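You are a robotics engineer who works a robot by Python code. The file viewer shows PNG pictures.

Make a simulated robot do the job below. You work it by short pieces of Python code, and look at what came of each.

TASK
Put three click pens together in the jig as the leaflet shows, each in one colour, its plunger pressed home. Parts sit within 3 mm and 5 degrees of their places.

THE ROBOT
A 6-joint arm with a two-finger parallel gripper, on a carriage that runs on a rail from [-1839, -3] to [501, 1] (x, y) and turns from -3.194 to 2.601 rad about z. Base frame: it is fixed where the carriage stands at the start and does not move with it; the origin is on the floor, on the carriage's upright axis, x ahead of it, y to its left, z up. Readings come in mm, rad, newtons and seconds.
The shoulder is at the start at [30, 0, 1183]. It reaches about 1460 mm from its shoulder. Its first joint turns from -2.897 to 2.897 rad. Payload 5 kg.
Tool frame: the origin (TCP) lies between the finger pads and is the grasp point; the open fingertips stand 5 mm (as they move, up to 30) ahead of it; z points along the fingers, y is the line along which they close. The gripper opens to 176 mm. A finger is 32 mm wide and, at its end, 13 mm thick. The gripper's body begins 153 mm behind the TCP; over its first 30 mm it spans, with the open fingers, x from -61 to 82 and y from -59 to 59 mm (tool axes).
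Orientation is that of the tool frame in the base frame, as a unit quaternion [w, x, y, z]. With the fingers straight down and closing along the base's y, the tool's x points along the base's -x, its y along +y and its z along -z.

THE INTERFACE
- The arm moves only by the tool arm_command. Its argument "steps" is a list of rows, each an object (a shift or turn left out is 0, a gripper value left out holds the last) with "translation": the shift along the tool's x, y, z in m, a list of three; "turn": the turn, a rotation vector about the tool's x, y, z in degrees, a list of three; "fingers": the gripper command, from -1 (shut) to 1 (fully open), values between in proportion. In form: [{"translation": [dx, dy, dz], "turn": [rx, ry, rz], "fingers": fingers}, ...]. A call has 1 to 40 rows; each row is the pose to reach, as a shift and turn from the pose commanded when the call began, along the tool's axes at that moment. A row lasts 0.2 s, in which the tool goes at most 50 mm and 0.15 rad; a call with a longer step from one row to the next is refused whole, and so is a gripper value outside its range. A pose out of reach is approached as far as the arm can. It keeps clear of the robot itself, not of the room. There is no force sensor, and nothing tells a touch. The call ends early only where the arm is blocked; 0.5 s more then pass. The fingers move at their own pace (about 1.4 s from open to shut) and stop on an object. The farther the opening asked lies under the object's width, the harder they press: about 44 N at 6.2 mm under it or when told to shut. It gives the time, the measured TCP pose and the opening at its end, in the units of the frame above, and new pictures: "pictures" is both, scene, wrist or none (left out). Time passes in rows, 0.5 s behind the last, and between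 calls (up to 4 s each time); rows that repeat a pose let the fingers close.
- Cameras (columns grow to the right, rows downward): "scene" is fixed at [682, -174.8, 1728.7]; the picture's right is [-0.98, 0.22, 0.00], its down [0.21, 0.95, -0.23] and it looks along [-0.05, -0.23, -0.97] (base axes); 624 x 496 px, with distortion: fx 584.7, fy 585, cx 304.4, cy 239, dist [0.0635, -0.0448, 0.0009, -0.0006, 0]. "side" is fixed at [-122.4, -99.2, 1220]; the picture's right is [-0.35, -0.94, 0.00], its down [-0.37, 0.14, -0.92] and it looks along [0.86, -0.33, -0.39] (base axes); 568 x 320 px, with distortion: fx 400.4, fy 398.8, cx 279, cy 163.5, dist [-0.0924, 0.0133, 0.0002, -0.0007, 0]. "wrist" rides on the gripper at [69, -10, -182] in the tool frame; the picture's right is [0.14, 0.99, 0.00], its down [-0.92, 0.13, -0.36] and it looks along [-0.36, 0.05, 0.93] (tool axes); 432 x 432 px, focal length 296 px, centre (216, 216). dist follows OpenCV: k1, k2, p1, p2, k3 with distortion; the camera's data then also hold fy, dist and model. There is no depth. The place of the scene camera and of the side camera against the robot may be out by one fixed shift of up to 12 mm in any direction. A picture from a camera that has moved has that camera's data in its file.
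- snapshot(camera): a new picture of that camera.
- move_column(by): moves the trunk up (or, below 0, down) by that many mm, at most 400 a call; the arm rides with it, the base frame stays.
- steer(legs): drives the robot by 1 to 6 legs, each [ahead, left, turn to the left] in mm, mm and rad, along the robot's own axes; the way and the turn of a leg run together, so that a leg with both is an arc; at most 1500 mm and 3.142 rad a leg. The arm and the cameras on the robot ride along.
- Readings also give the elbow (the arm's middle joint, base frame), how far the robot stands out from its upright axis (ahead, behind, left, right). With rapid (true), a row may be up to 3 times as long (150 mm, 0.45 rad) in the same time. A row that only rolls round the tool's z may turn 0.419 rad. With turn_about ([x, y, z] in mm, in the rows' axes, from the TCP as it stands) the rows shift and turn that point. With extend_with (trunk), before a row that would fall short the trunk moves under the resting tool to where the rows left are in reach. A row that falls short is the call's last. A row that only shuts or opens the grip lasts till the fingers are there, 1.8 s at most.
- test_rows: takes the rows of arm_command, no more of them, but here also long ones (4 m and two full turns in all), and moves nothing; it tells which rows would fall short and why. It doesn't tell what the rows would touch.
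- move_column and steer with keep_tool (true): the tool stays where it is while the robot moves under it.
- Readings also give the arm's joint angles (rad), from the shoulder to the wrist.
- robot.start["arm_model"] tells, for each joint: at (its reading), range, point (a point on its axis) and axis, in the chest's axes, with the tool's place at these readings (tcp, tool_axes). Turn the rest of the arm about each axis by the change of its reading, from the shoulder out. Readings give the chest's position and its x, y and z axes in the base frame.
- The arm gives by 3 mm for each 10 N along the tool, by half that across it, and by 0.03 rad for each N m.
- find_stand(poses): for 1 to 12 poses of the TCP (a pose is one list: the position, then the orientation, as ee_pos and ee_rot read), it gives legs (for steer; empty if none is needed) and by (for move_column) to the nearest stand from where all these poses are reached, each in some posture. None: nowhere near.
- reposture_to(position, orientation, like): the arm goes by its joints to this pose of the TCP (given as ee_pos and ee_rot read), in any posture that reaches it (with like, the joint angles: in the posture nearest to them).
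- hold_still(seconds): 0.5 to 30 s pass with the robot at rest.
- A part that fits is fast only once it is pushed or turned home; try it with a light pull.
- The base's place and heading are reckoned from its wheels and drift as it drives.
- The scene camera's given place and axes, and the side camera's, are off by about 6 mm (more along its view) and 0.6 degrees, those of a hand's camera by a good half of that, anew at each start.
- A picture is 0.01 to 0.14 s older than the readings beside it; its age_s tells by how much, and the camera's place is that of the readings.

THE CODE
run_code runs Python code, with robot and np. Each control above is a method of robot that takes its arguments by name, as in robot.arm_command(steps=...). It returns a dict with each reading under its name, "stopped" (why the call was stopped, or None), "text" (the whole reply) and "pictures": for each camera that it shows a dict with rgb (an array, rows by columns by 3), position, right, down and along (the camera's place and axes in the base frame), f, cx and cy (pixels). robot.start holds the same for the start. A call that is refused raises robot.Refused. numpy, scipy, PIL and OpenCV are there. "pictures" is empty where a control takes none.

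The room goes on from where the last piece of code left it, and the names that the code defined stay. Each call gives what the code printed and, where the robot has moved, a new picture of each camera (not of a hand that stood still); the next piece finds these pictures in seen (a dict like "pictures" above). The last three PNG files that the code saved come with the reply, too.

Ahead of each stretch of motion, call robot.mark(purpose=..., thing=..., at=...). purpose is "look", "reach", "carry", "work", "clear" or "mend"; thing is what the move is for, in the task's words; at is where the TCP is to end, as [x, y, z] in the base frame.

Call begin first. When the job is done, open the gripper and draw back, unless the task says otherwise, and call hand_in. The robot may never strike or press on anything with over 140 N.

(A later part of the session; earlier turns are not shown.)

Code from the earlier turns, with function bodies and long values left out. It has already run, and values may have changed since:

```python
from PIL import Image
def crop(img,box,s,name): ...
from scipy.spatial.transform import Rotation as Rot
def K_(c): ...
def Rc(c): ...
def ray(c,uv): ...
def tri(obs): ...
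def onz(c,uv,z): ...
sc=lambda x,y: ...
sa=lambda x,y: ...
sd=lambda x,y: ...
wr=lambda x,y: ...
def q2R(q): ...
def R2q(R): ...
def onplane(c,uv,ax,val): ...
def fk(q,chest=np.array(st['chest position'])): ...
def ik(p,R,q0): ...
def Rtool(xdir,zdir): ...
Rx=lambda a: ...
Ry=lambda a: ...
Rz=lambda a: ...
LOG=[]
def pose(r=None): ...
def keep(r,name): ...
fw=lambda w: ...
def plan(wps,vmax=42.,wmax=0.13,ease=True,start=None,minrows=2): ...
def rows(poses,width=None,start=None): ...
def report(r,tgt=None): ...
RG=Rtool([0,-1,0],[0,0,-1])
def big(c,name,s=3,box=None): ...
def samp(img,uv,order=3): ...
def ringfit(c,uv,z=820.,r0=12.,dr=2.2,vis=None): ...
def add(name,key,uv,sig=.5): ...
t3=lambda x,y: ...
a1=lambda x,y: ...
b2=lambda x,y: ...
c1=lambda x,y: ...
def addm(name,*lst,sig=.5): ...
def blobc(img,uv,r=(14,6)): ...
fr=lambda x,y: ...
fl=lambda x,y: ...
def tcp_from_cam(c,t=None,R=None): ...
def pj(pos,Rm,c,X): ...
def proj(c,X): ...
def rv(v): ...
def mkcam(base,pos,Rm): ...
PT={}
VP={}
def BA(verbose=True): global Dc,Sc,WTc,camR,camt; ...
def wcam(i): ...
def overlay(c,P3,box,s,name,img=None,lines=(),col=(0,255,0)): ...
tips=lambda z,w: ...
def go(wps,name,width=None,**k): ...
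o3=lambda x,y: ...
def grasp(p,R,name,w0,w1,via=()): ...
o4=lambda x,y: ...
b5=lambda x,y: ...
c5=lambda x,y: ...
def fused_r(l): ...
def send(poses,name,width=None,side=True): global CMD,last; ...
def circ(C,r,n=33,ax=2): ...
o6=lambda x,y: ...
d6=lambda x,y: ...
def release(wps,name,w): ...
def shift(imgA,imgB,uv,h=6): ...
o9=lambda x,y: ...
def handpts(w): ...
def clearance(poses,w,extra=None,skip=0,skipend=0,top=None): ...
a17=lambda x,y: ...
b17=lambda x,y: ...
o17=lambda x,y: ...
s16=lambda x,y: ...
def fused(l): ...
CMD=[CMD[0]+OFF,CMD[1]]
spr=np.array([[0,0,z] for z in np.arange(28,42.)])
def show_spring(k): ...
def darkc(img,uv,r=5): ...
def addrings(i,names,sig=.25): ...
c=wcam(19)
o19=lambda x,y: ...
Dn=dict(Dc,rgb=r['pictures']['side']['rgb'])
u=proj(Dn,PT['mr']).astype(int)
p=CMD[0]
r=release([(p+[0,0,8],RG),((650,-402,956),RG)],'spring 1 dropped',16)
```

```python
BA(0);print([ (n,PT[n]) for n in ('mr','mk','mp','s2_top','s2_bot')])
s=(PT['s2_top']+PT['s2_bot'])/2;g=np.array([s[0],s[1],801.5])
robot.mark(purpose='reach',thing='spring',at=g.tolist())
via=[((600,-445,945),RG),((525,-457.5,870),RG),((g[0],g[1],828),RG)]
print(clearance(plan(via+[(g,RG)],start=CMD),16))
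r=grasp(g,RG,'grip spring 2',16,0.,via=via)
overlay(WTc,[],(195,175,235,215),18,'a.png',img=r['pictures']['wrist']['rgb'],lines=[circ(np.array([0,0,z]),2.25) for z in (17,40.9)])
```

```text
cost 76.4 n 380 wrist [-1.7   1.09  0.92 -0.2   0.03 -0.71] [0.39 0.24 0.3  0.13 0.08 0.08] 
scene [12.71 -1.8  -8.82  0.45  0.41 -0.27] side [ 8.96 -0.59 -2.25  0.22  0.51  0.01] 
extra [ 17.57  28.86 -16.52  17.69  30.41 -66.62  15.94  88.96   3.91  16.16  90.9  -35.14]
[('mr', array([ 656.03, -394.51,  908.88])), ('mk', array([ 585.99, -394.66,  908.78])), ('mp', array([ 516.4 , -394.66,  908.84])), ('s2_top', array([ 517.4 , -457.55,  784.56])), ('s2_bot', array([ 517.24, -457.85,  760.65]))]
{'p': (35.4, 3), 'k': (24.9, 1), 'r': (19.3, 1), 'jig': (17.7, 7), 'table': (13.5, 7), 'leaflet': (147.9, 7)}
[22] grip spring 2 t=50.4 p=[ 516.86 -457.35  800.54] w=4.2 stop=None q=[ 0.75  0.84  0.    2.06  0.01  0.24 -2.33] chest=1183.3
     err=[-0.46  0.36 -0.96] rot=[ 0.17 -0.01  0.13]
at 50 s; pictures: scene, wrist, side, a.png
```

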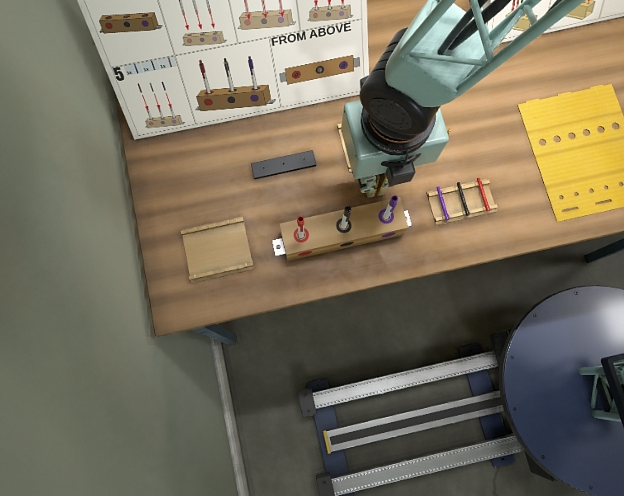

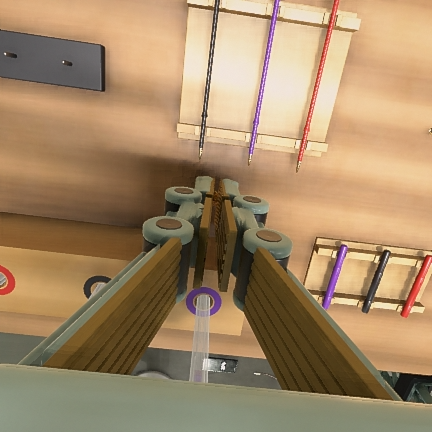

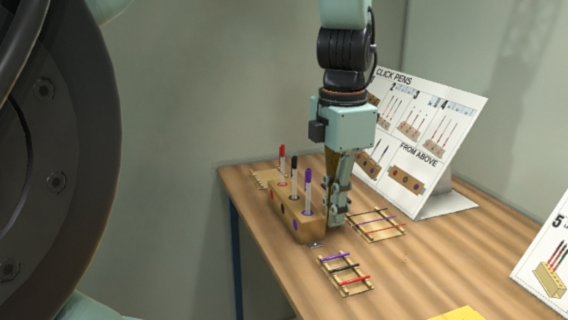

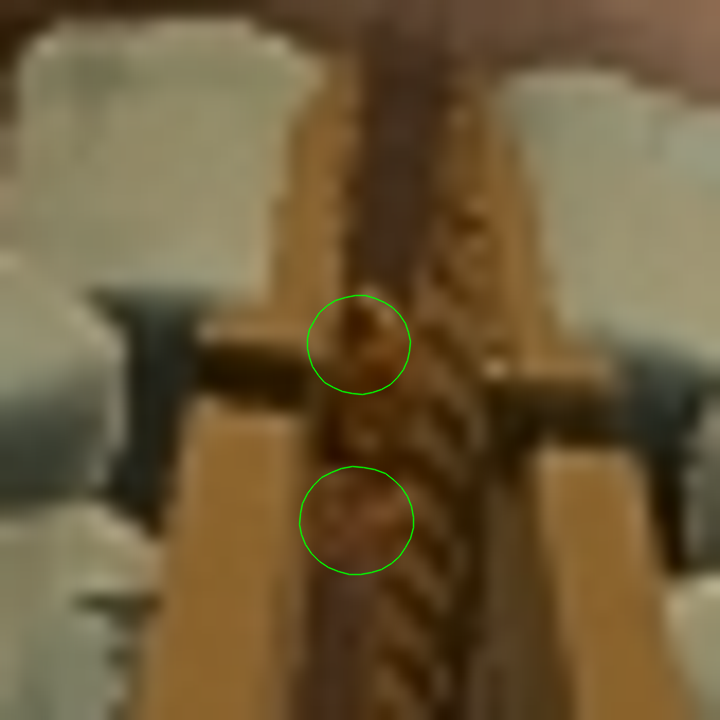

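```python
robot.mark(purpose='carry',thing='spring',at=[586,-394.6,939.5])
m=PT['mk']
pl=plan([((519,-457.5,850),RG),((558,-445,945),RG),((580,-408,964),RG),((m[0],m[1],954.5),RG)],start=CMD);print(len(pl),clearance(pl,4,spr,skipend=1))
r=send(pl,'spring 2 over black barrel')
show_spring('k');addrings(len(LOG)-1,['hr','hp'])
overlay(WTc,[],(195,175,235,215),22,'c.png',img=r['pictures']['wrist']['rgb'],lines=[circ(np.array([0,0,z]),2.25) for z in (17,40.9)])
```

```text
7 {'p': (33.5, 3), 'k': (15.0, 5), 'r': (59.8, 5), 'jig': (17.7, 0), 'table': (4.6, 0), 'leaflet': (150.2, 0)}
[23] spring 2 over black barrel t=52.3 p=[ 585.11 -393.87  954.6 ] w=4.2 stop=None q=[ 0.62  0.63  0.    2.02  0.    0.49 -2.19] chest=1183.3
     err=[-0.88  0.79  0.1 ] rot=[0.01 0.07 0.13]
23 hr [-0.76 -0.64] 12.23 0.42
23 hp [-0.75 -0.63] 12.28 0.15
at 52 s; pictures: scene, wrist, side, a.png, b.png, c.png
```

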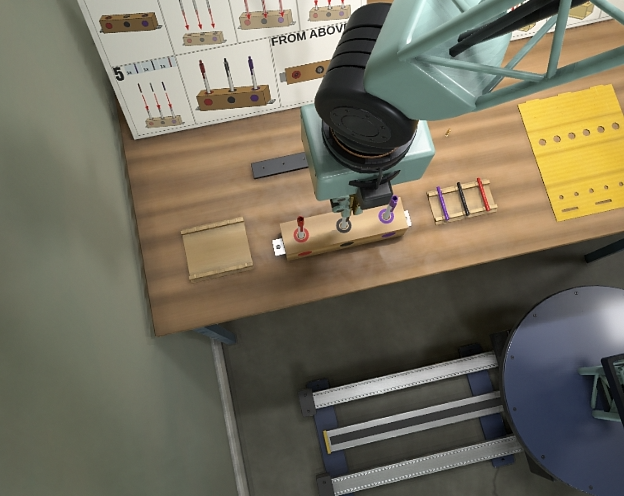

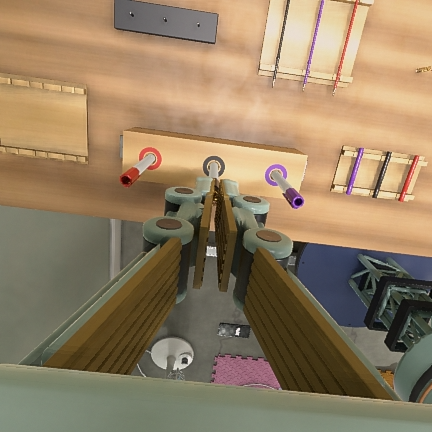

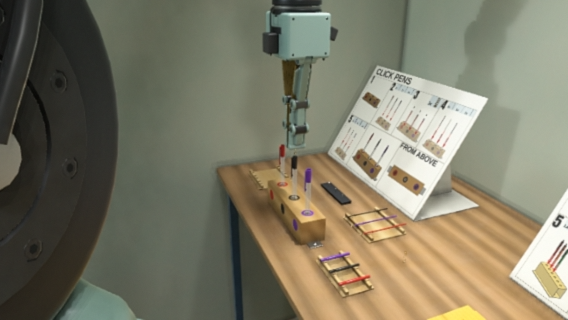

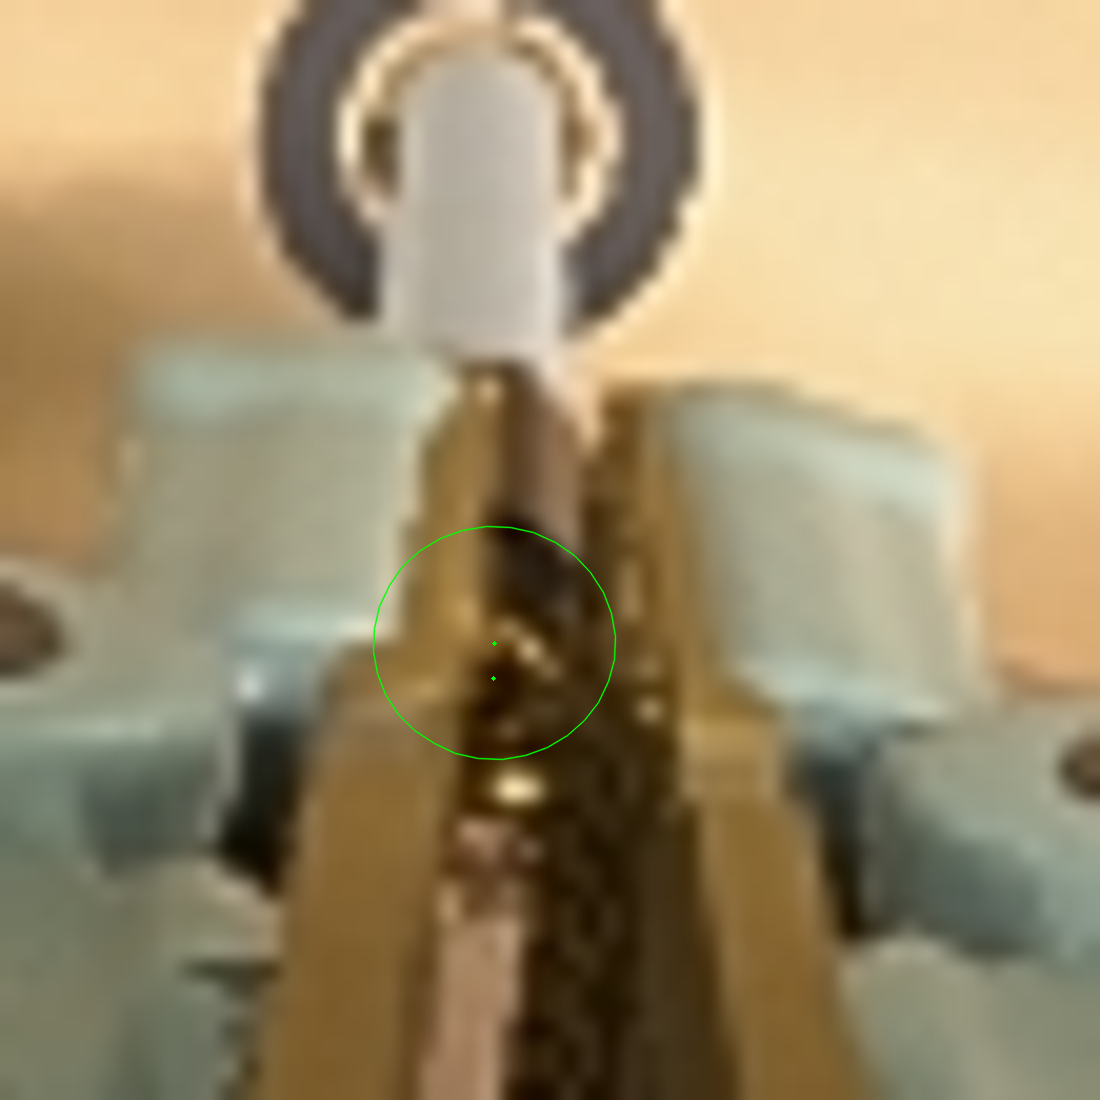

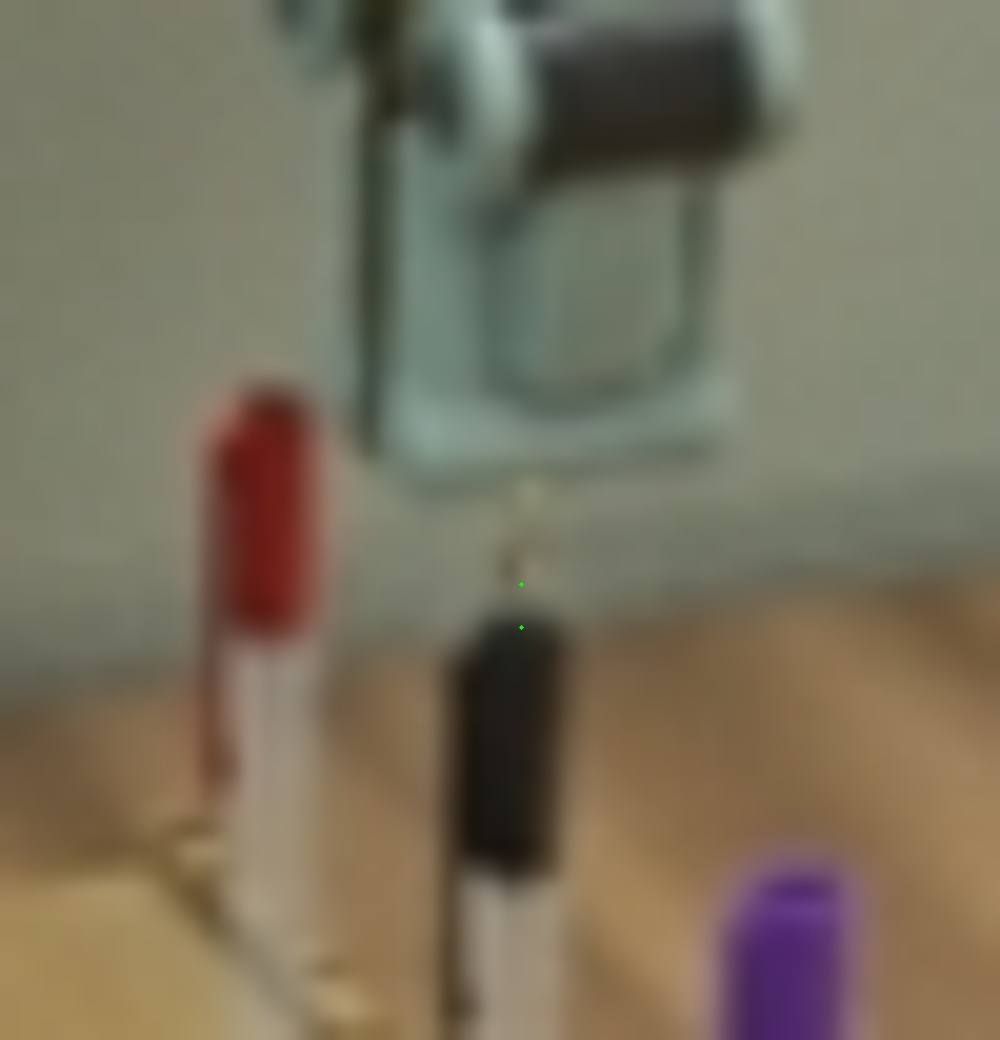

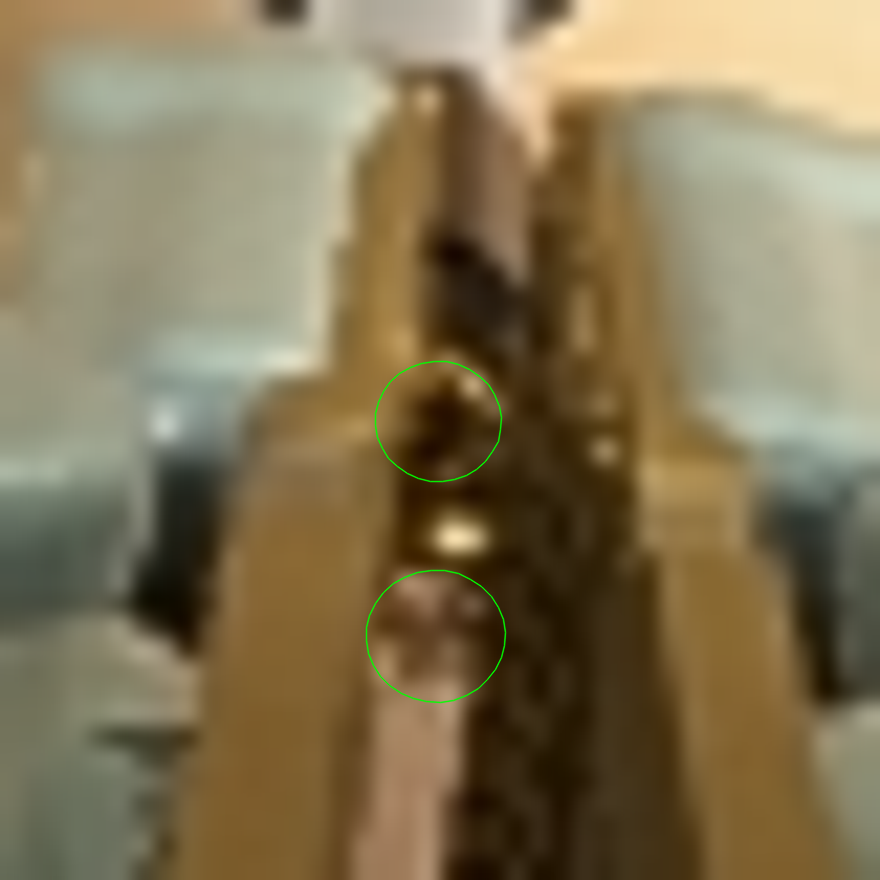

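```python
def refresh(i=-1):
    s_={k:robot.snapshot(camera=k)['pictures'][k] for k in ('wrist','scene','side')}
    print('cam moved',s_['wrist']['position']-LOG[i]['pics']['wrist']['position']);return s_
s_=refresh();c=dict(wcam(23),rgb=s_['wrist']['rgb'])
for n in ('hr','hp'):
    u,r0,e=ringfit(c,proj(c,PT[n]),z=PT[n][2]);print(n,u-proj(c,PT[n]))
c=wcam(23)
add('mp',23,darkc(c['rgb'],proj(c,PT['mp'])-.6,5.5),.25);add('mr',23,darkc(c['rgb'],proj(c,PT['mr'])-.6,5.5),.25)
BA(0);print([(n,PT[n]) for n in ('mr','mk','mp')])
for v in (19,23): print(v,VP[v][0]-LOG[v]['cmd'][0],np.degrees(Rot.from_matrix(VP[v][1]@LOG[v]['cmd'][1].T).as_rotvec()))
addrings(20,['hk','hp'])
big(LOG[23]['pics']['wrist'],'a.png',7,(300,40,432,220))
```

```text
cam moved [0. 0. 0.]
hr [-0.76 -0.65]
hp [-0.76 -0.64]
cost 79.3 n 388 wrist [-1.74  1.08  1.05 -0.17  0.03 -0.72] [0.39 0.24 0.3  0.13 0.08 0.08] 
scene [12.85 -2.24 -9.13  0.48  0.39 -0.27] side [ 9.26 -0.8  -2.44  0.22  0.52 -0.01] 
extra [ 17.5   28.86 -16.41  17.61  30.42 -66.47  15.93  88.87   3.82  16.14  90.81 -35.19]
[('mr', array([ 656.07, -394.54,  908.79])), ('mk', array([ 586.09, -394.69,  908.69])), ('mp', array([ 516.58, -394.77,  908.75]))]
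19 [-0.47  0.16 -0.11] [0.   0.12 0.01]
23 [-0.89  0.56  0.27] [0.01 0.07 0.08]
20 hk [-0.1   0.12] 12.3 0.22
20 hp [0.03 0.1 ] 12.29 0.16
at 52 s; pictures: a.png
```

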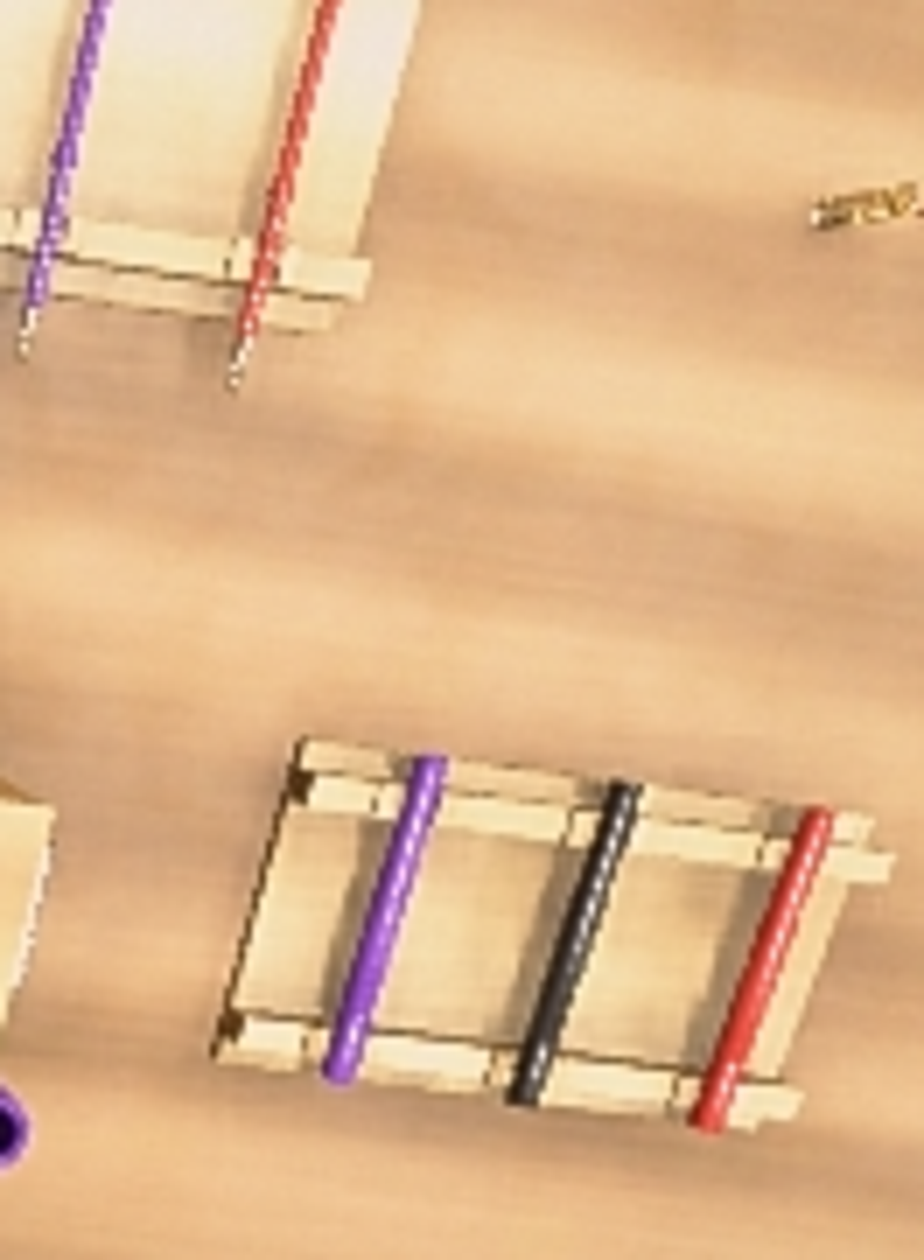

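```python
r=go([((586.4,-394.6,948),RG),((586.3,-394.5,939.5),RG)],'spring 2 in black mouth',vmax=8)
addrings(len(LOG)-1,['hr','hp'])
overlay(WTc,[],(195,175,235,215),18,'a.png',img=r['pictures']['wrist']['rgb'],lines=[circ(np.array([0,0,z]),2.25) for z in (17,40.9)])
Dn=dict(Dc,rgb=r['pictures']['side']['rgb']);u=proj(Dn,PT['mk']).astype(int);overlay(Dn,[],(u[0]-25,u[1]-30,u[0]+25,u[1]+22),14,'b.png')
```

```text
[24] spring 2 in black mouth t=53.1 p=[ 586.68 -394.67  940.08] w=4.2 stop=None q=[ 0.62  0.65  0.    2.02  0.01  0.47 -2.19] chest=1183.3
     err=[ 0.38 -0.17  0.58] rot=[0.12 0.01 0.09]
24 hr [-0.19 -0.43] 12.17 0.45
24 hp [-0.19 -0.41] 12.25 0.19
at 53 s; pictures: scene, wrist, side, a.png, b.png
```

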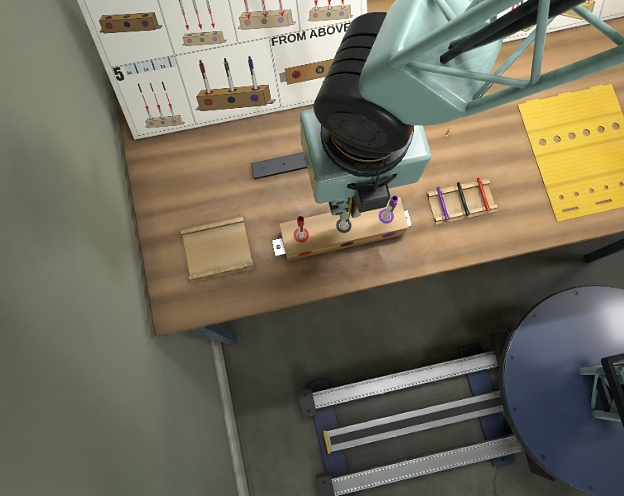

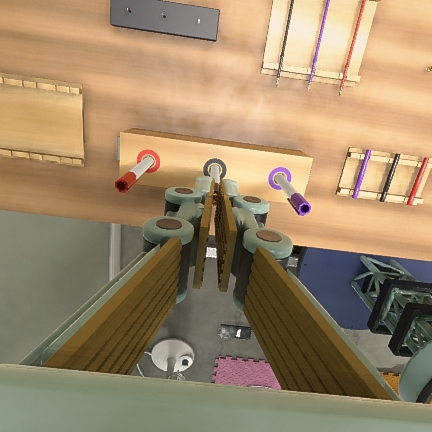

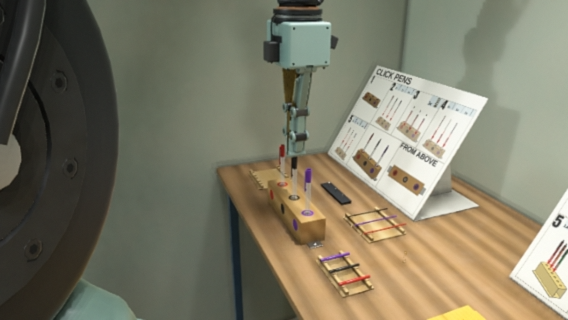

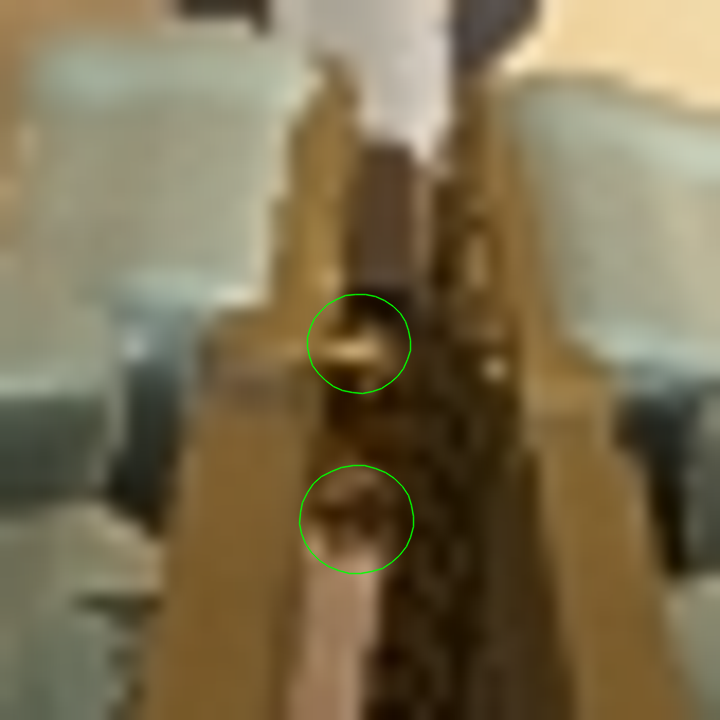

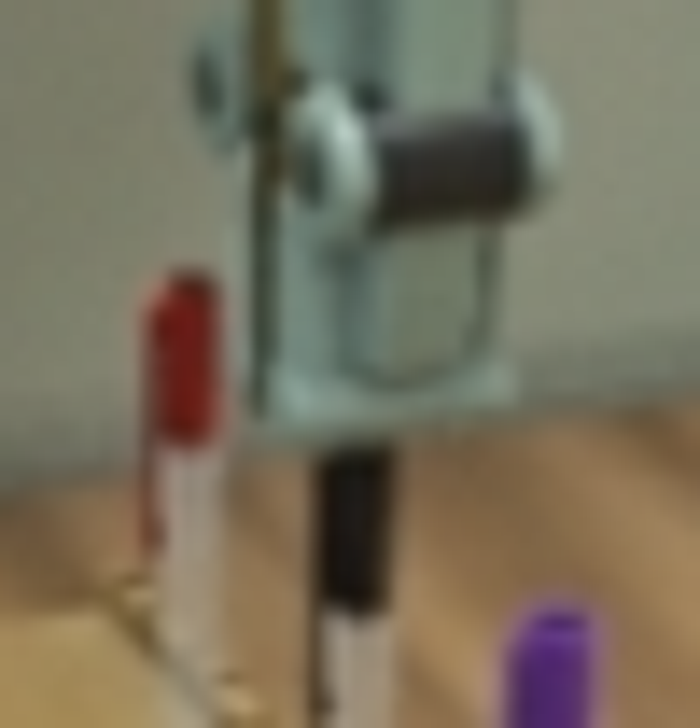

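```python
robot.mark(purpose='clear',thing='spring',at=[582,-402,955])
p=CMD[0]
r=release([(p+[0,0,8],RG),((582,-402,955),RG)],'spring 2 dropped',16)
big(r['pictures']['wrist'],'c.png',10,(180,150,250,220))
robot.mark(purpose='reach',thing='spring',at=[367.7,-525.3,801.5])
pl=plan([((520,-450,945),RG),((385,-522,880),RG),((367.7,-525.3,840),RG)],start=CMD);print(clearance(pl,16))
r=send(pl,'above spring 3',16)
i=len(LOG)-1;c=wcam(i)
overlay(c,[PT['s3_top'],PT['s3_bot']],(185,160,245,215),16,'a.png')
big(r['pictures']['wrist'],'b.png',3)
```

```text
[25] spring 2 dropped t=54.6 p=[ 582.09 -401.01  954.61] w=15.9 stop=None q=[ 0.63  0.63  0.    2.02  0.01  0.49 -2.21] chest=1183.3
     err=[ 0.09  0.99 -0.39] rot=[ 0.19 -0.18  0.04]
{'p': (22.3, 1), 'k': (17.7, 1), 'r': (53.9, 0), 'jig': (100.1, 4), 'table': (52.0, 8), 'leaflet': (104.8, 8)}
[26] above spring 3 t=56.8 p=[ 367.25 -526.34  838.32] w=15.9 stop=None q=[ 1.    0.76  0.    2.17  0.02  0.22 -2.6 ] chest=1183.3
     err=[-0.45 -1.04 -1.68] rot=[ 0.2  -0.17  0.02]
at 57 s; pictures: scene, wrist, side, c.png, a.png, b.png
```

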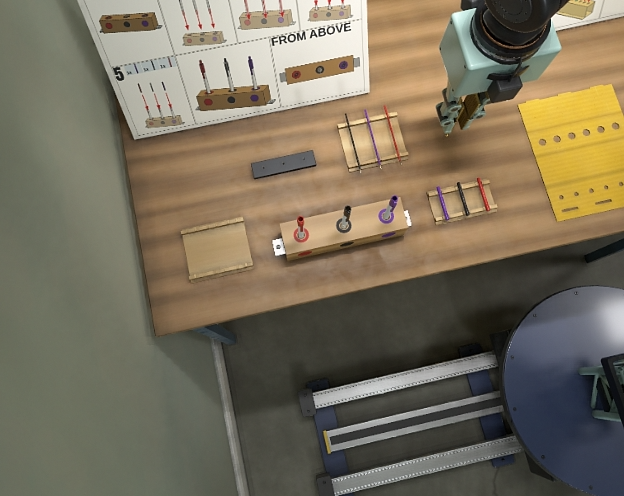

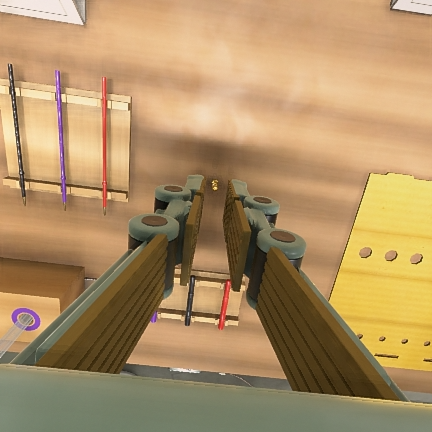

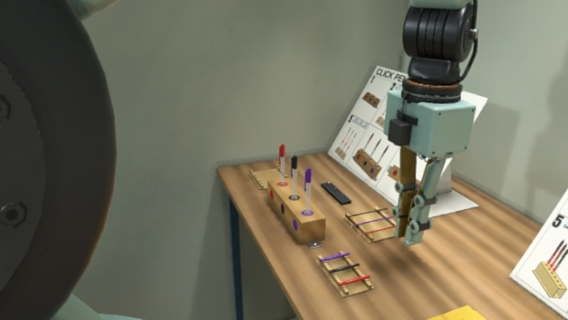

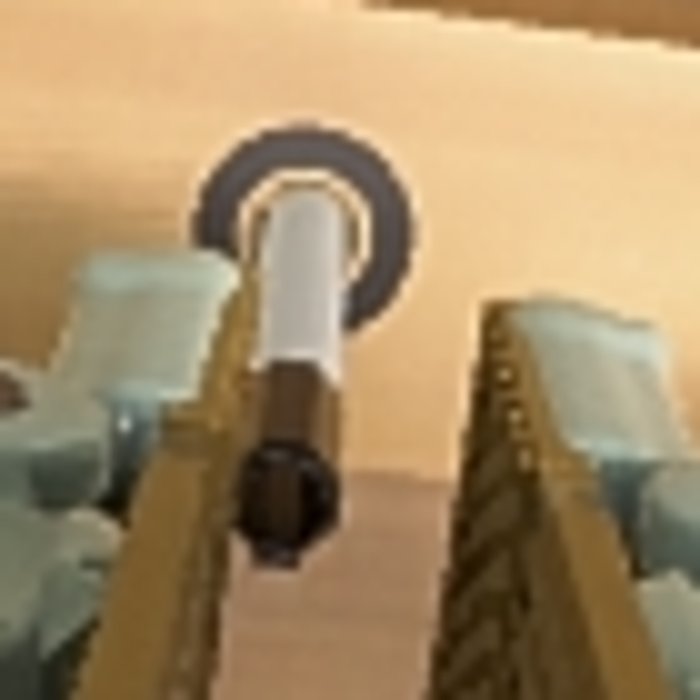

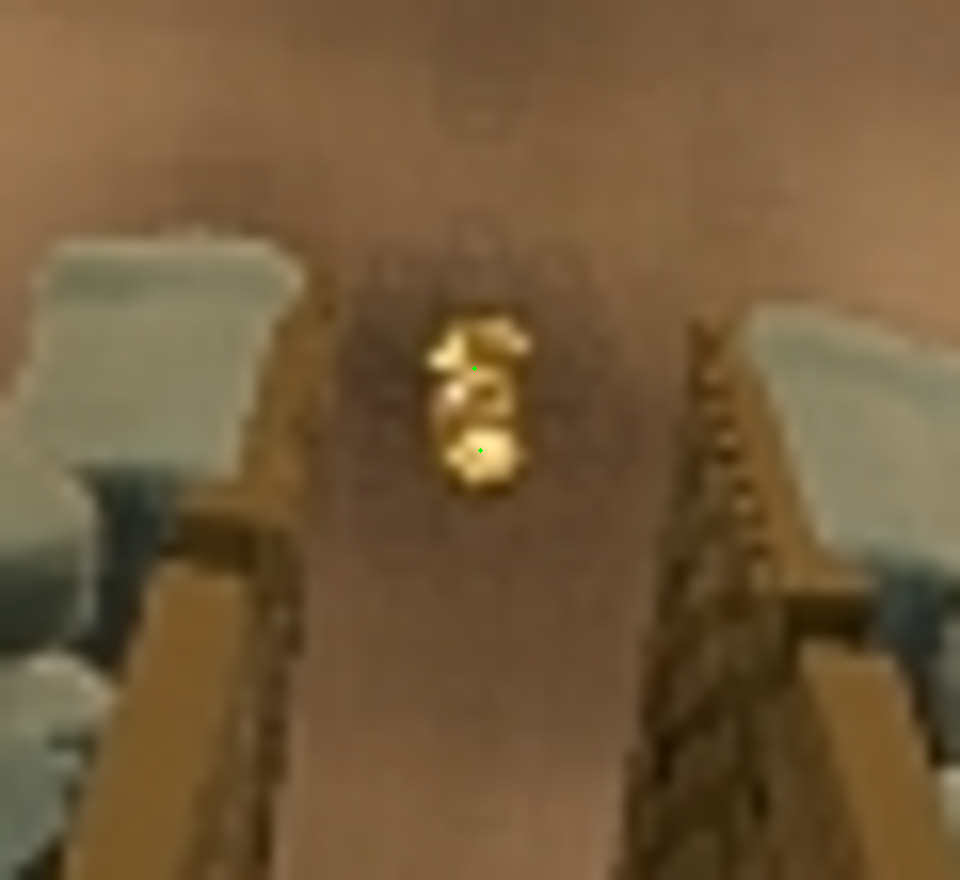

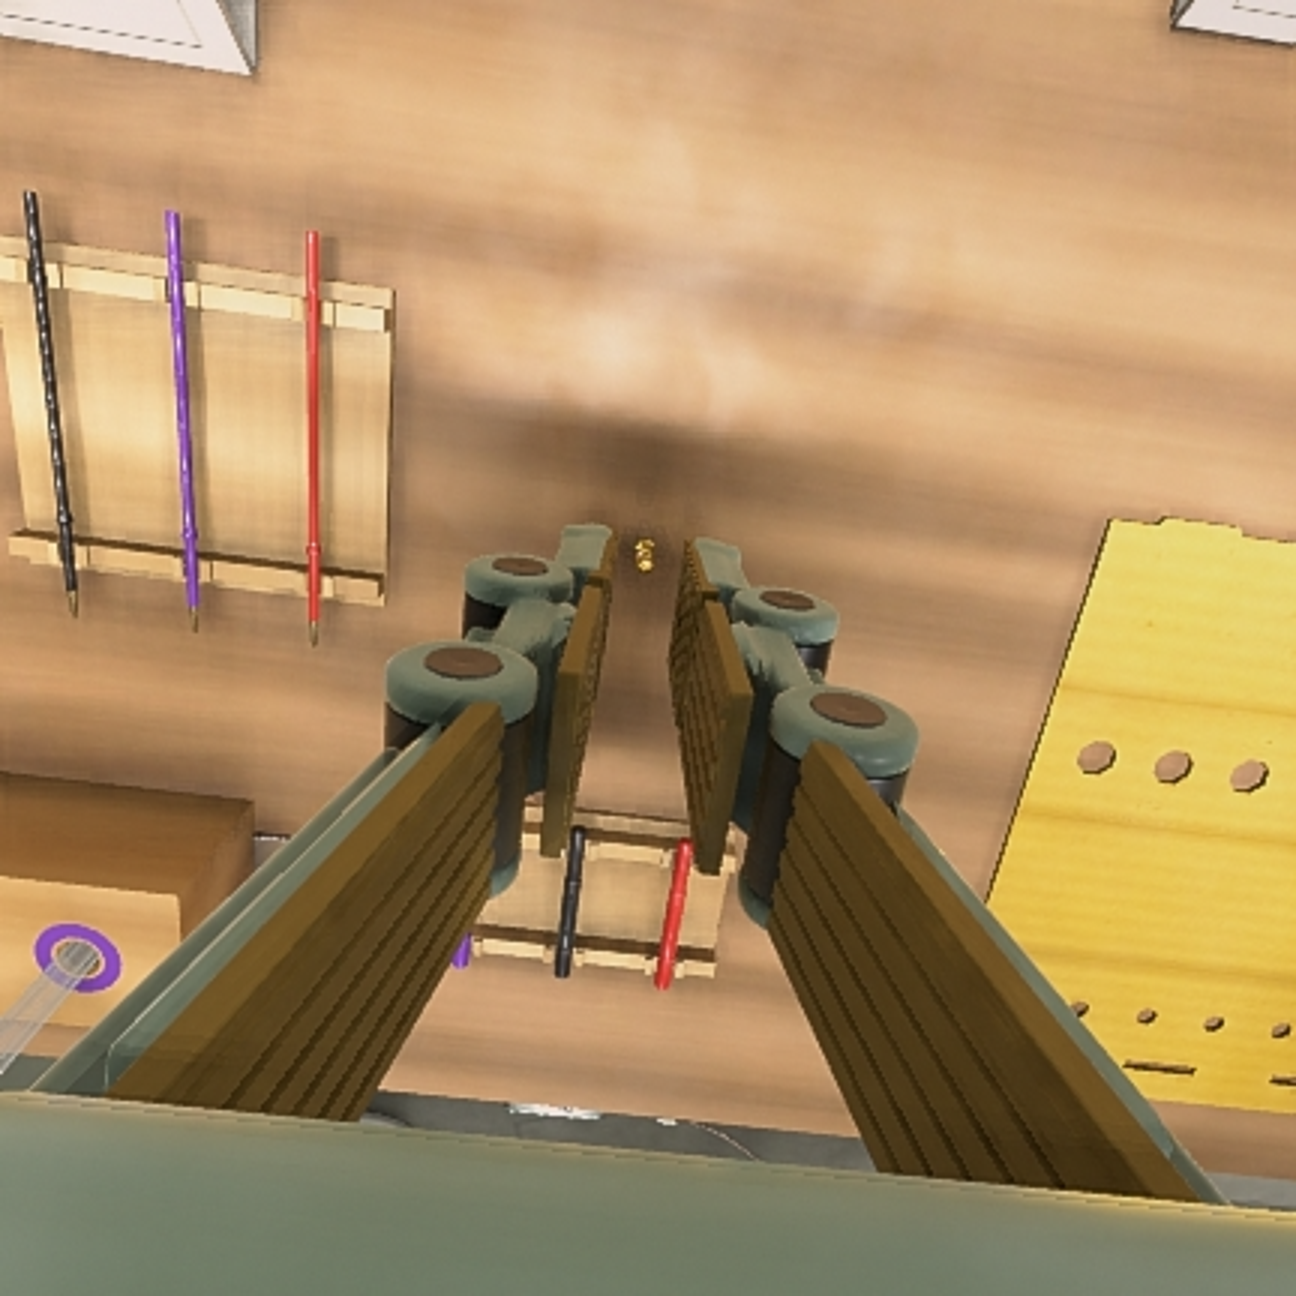

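```python
o26=lambda x,y:(185+x/16-.5,160+y/16-.5)
addrings(26,['hp'],.3)
for n,uv,s in [('s3_bot',o26(478,350),.4),('s3_top',o26(483,456),.4),('rk_top',t3(30,192),.4),('rp_top',t3(172,211),.4),('rr_top',t3(312,231),.4),('rk_tip',t3(75,618),.4),('rp_tip',t3(195,633),.4),('rr_tip',t3(314,647),.4),('j_br',t3(178,895),.5),('pk_a',t3(579,831),.6),('pk_b',t3(562,972),.6),('pr_a',t3(686,844),.6),('pr_b',t3(663,985),.6)]: add(n,26,uv,s)
BA(0)
for n in ('s3_top','s3_bot','rk_top','rk_tip','rp_top','rp_tip','rr_top','rr_tip','mp'): print(n,PT[n])
print(VP[26][0]-CMD[0])
s=(PT['s3_top']+PT['s3_bot'])/2;g=np.array([s[0],s[1],801.5]);assert np.linalg.norm(g[:2]-CMD[0][:2])<2
r=grasp(g,RG,'grip spring 3',16,0.)
overlay(WTc,[],(195,175,235,215),18,'a.png',img=r['pictures']['wrist']['rgb'],lines=[circ(np.array([0,0,z]),2.25) for z in (17,40.9)])
assert 3<r['gripper_width']<5.5
robot.mark(purpose='carry',thing='spring',at=[516.6,-394.8,939.5])
m=PT['mp']
pl=plan([((372,-522,840),RG),((465,-445,945),RG),((506,-405,964),RG),((m[0]+.2,m[1],954.5),RG)],start=CMD);print(len(pl),clearance(pl,4,spr,skipend=1))
r=send(pl,'spring 3 over purple barrel')
show_spring('p');addrings(len(LOG)-1,['hr','hk'])
overlay(WTc,[],(195,175,235,215),22,'c.png',img=r['pictures']['wrist']['rgb'],lines=[circ(np.array([0,0,z]),2.25) for z in (17,40.9)])
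```

```text
26 hp [-1.32  0.26] 12.3 0.25
cost 85.4 n 424 wrist [-1.89  1.01  1.17 -0.21 -0.01 -0.69] [0.36 0.23 0.27 0.12 0.07 0.07] 
scene [13.47 -2.28 -9.56  0.46  0.33 -0.26] side [ 9.27 -0.99 -2.21  0.24  0.54  0.01] 
extra [ 17.34  28.91 -15.98  17.37  30.51 -65.99  15.91  88.8    3.8   16.12  90.7  -35.22]
s3_top [ 367.53 -526.13  784.65]
s3_bot [ 367.71 -525.11  760.25]
rk_top [ 531.75 -598.22  774.01]
rk_tip [ 531.69 -484.82  774.08]
rp_top [ 496.82 -598.52  774.05]
rp_tip [ 496.68 -484.86  774.16]
rr_top [ 461.97 -598.58  774.05]
rr_tip [ 461.71 -484.77  774.05]
mp [ 516.68 -394.83  908.73]
[-0.36 -0.22 -0.58]
[27] grip spring 3 t=58.4 p=[ 366.96 -525.03  801.12] w=4.5 stop=None q=[ 1.    0.82  0.    2.16  0.01  0.16 -2.58] chest=1183.3
     err=[-0.66  0.59 -0.38] rot=[ 0.19 -0.02  0.14]
9 {'p': (14.1, 7), 'k': (61.6, 7), 'r': (122.5, 7), 'jig': (95.8, 5), 'table': (4.2, 0), 'leaflet': (89.6, 0)}
[28] spring 3 over purple barrel t=60.7 p=[ 516.68 -393.75  954.68] w=4.5 stop=None q=[ 0.68  0.58  0.    2.14  0.    0.42 -2.25] chest=1183.3
     err=[-0.2   1.08  0.18] rot=[0.11 0.06 0.12]
28 hr [-0.27 -0.17] 12.29 0.29
28 hk [-0.18 -0.21] 12.25 0.5
at 61 s; pictures: scene, wrist, side, a.png, b.png, c.png
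```

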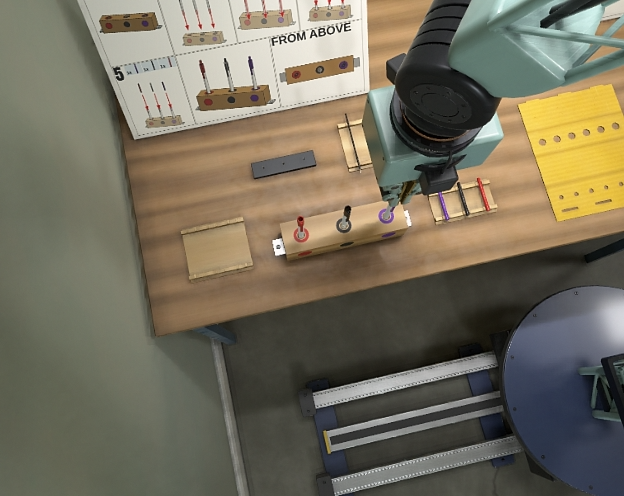

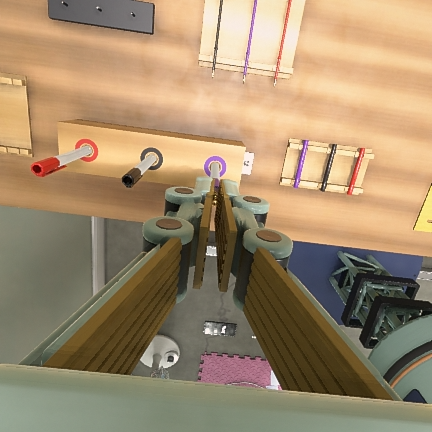

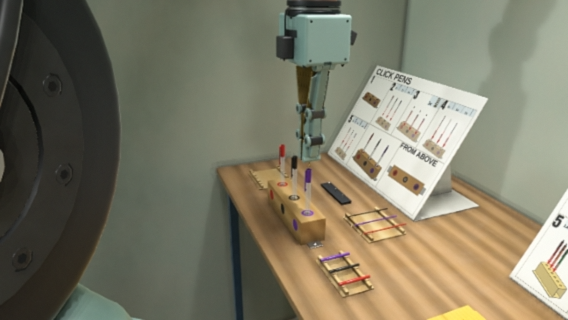

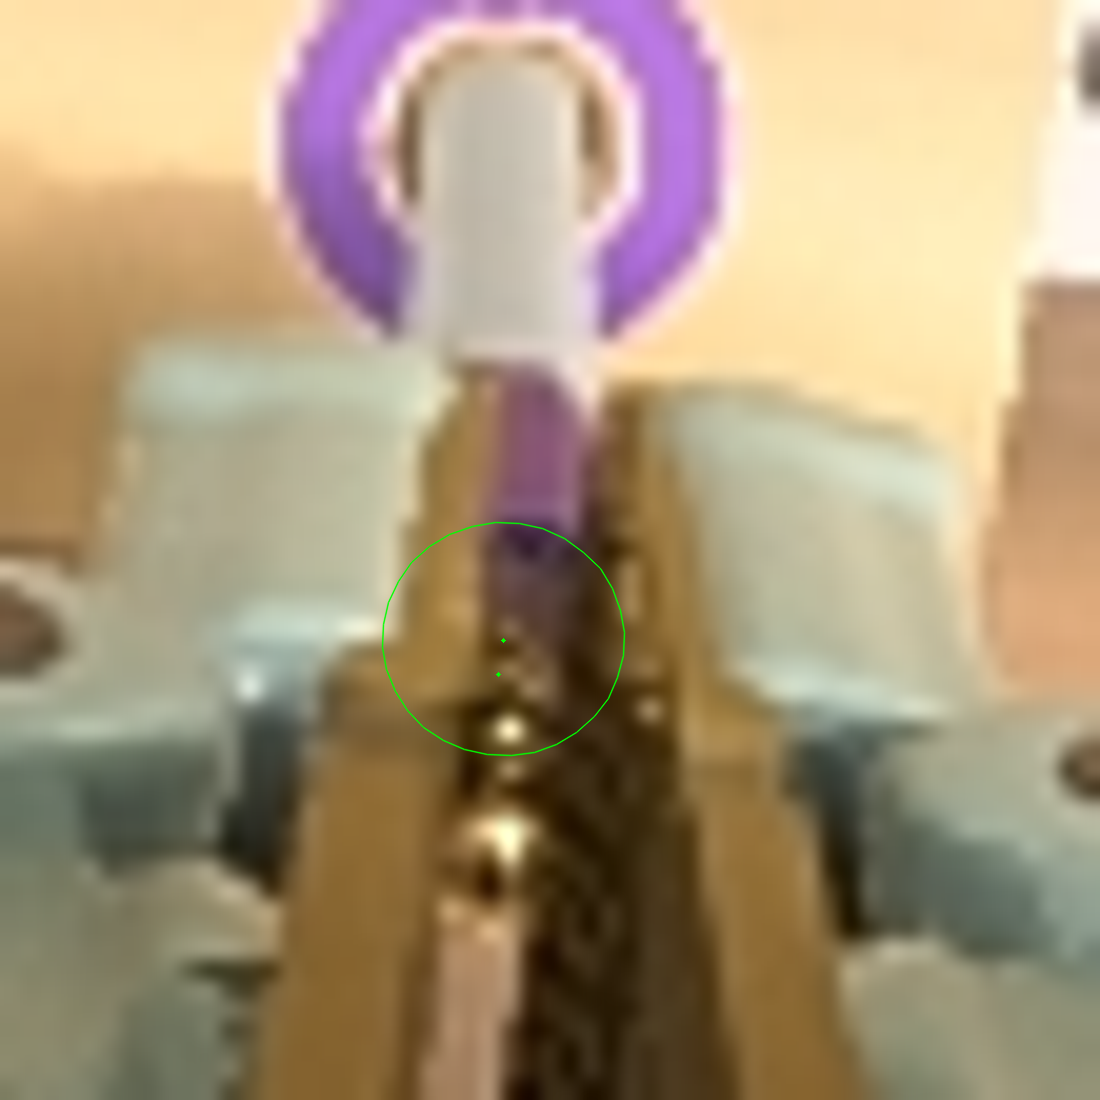

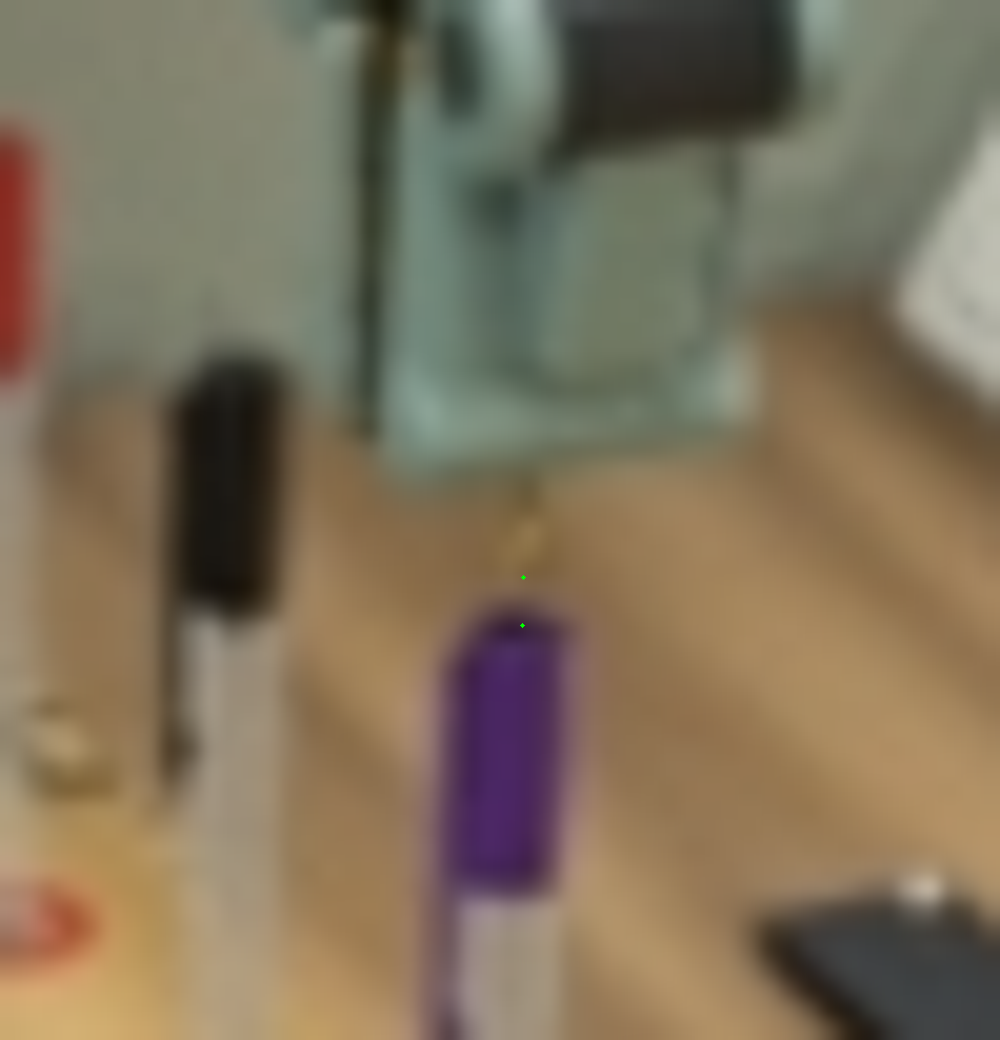

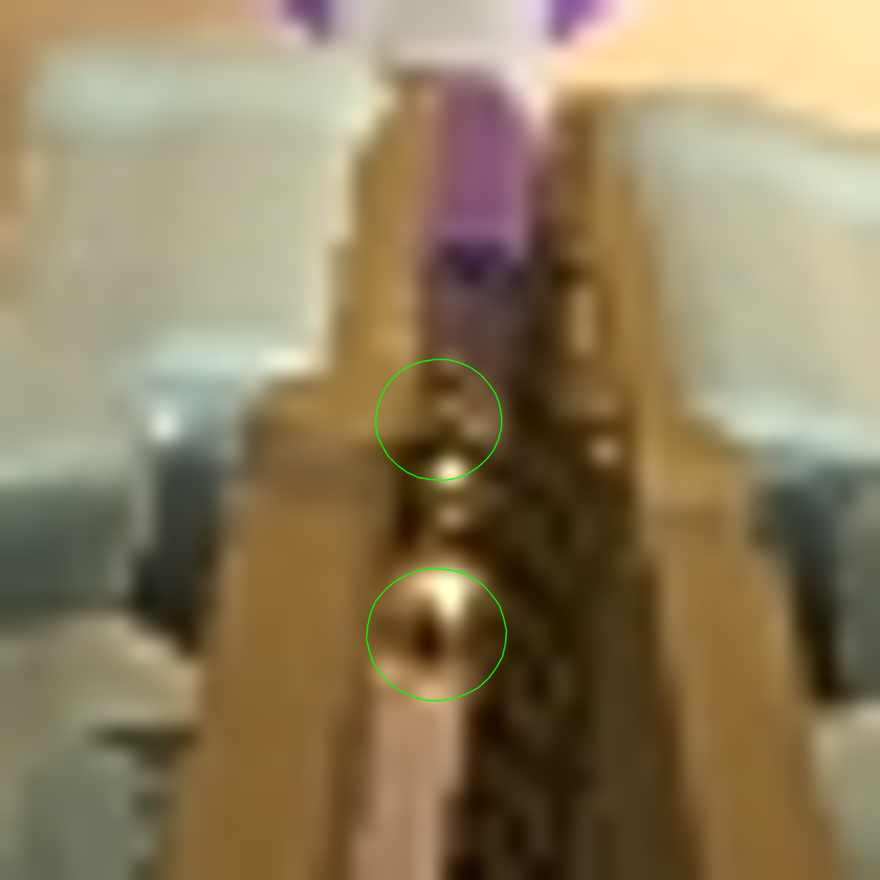

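```python
r=go([((516.7,-394.7,948),RG),((516.6,-394.6,939.5),RG)],'spring 3 in purple mouth',vmax=8)
overlay(WTc,[],(195,175,235,215),14,'a.png',img=r['pictures']['wrist']['rgb'],lines=[circ(np.array([0,0,z]),2.25) for z in (17,40.9)])
def patch(i,X,h=12,s=12,cam='wrist',gain=1.):
    c=wcam(i) if cam=='wrist' else dict(Dc if cam=='side' else Sc,rgb=LOG[i]['pics'][cam]['rgb'])
    u=np.round(proj(c,X)).astype(int)
    return np.clip(np.array(Image.fromarray(c['rgb']).crop((u[0]-h,u[1]-h,u[0]+h,u[1]+h)).resize((2*h*s,2*h*s),Image.BICUBIC))*gain,0,255).astype(np.uint8)
Image.fromarray(np.vstack([np.hstack([patch(i,PT[n]) for i,n in row]) for row in [[(6,'pr_b'),(7,'pr_b'),(7,'pk_b'),(10,'pp_b'),(11,'pp_b')],[(8,'pr_b'),(8,'pk_b'),(5,'pp_b'),(5,'pk_b'),(22,'pp_b')],[(26,'pr_a'),(26,'pk_a'),(22,'pp_a'),(22,'pr_a'),(18,'pp_a')]]])).save('b.png')
c=wcam(26);c17=wcam(17)
for uv in [t3(385,310),t3(385,331),t3(382,577),t3(382,597)]: print(onz(c,uv,772.4))
print(tri([(c,t3(385,310)),(c17,a17(1180,187))]),tri([(c,t3(391,289)),(c17,a17(1152,153))]))
```

```text
[29] spring 3 in purple mouth t=61.4 p=[ 517.33 -394.62  939.43] w=4.5 stop=None q=[ 0.68  0.61  0.    2.15  0.01  0.39 -2.26] chest=1183.3
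     err=[ 0.73 -0.02 -0.07] rot=[0.16 0.   0.13]
[ 443.7 -582.2  772.4]
[ 443.56 -576.99  772.4 ]
[ 442.7  -508.95  772.4 ]
[ 442.55 -502.79  772.4 ]
(array([ 444.02, -582.29,  771.43]), [0.1, 0.1]) (array([ 444.51, -587.21,  763.9 ]), [0.2, 0.2])
at 61 s; pictures: scene, wrist, side, a.png, b.png
```

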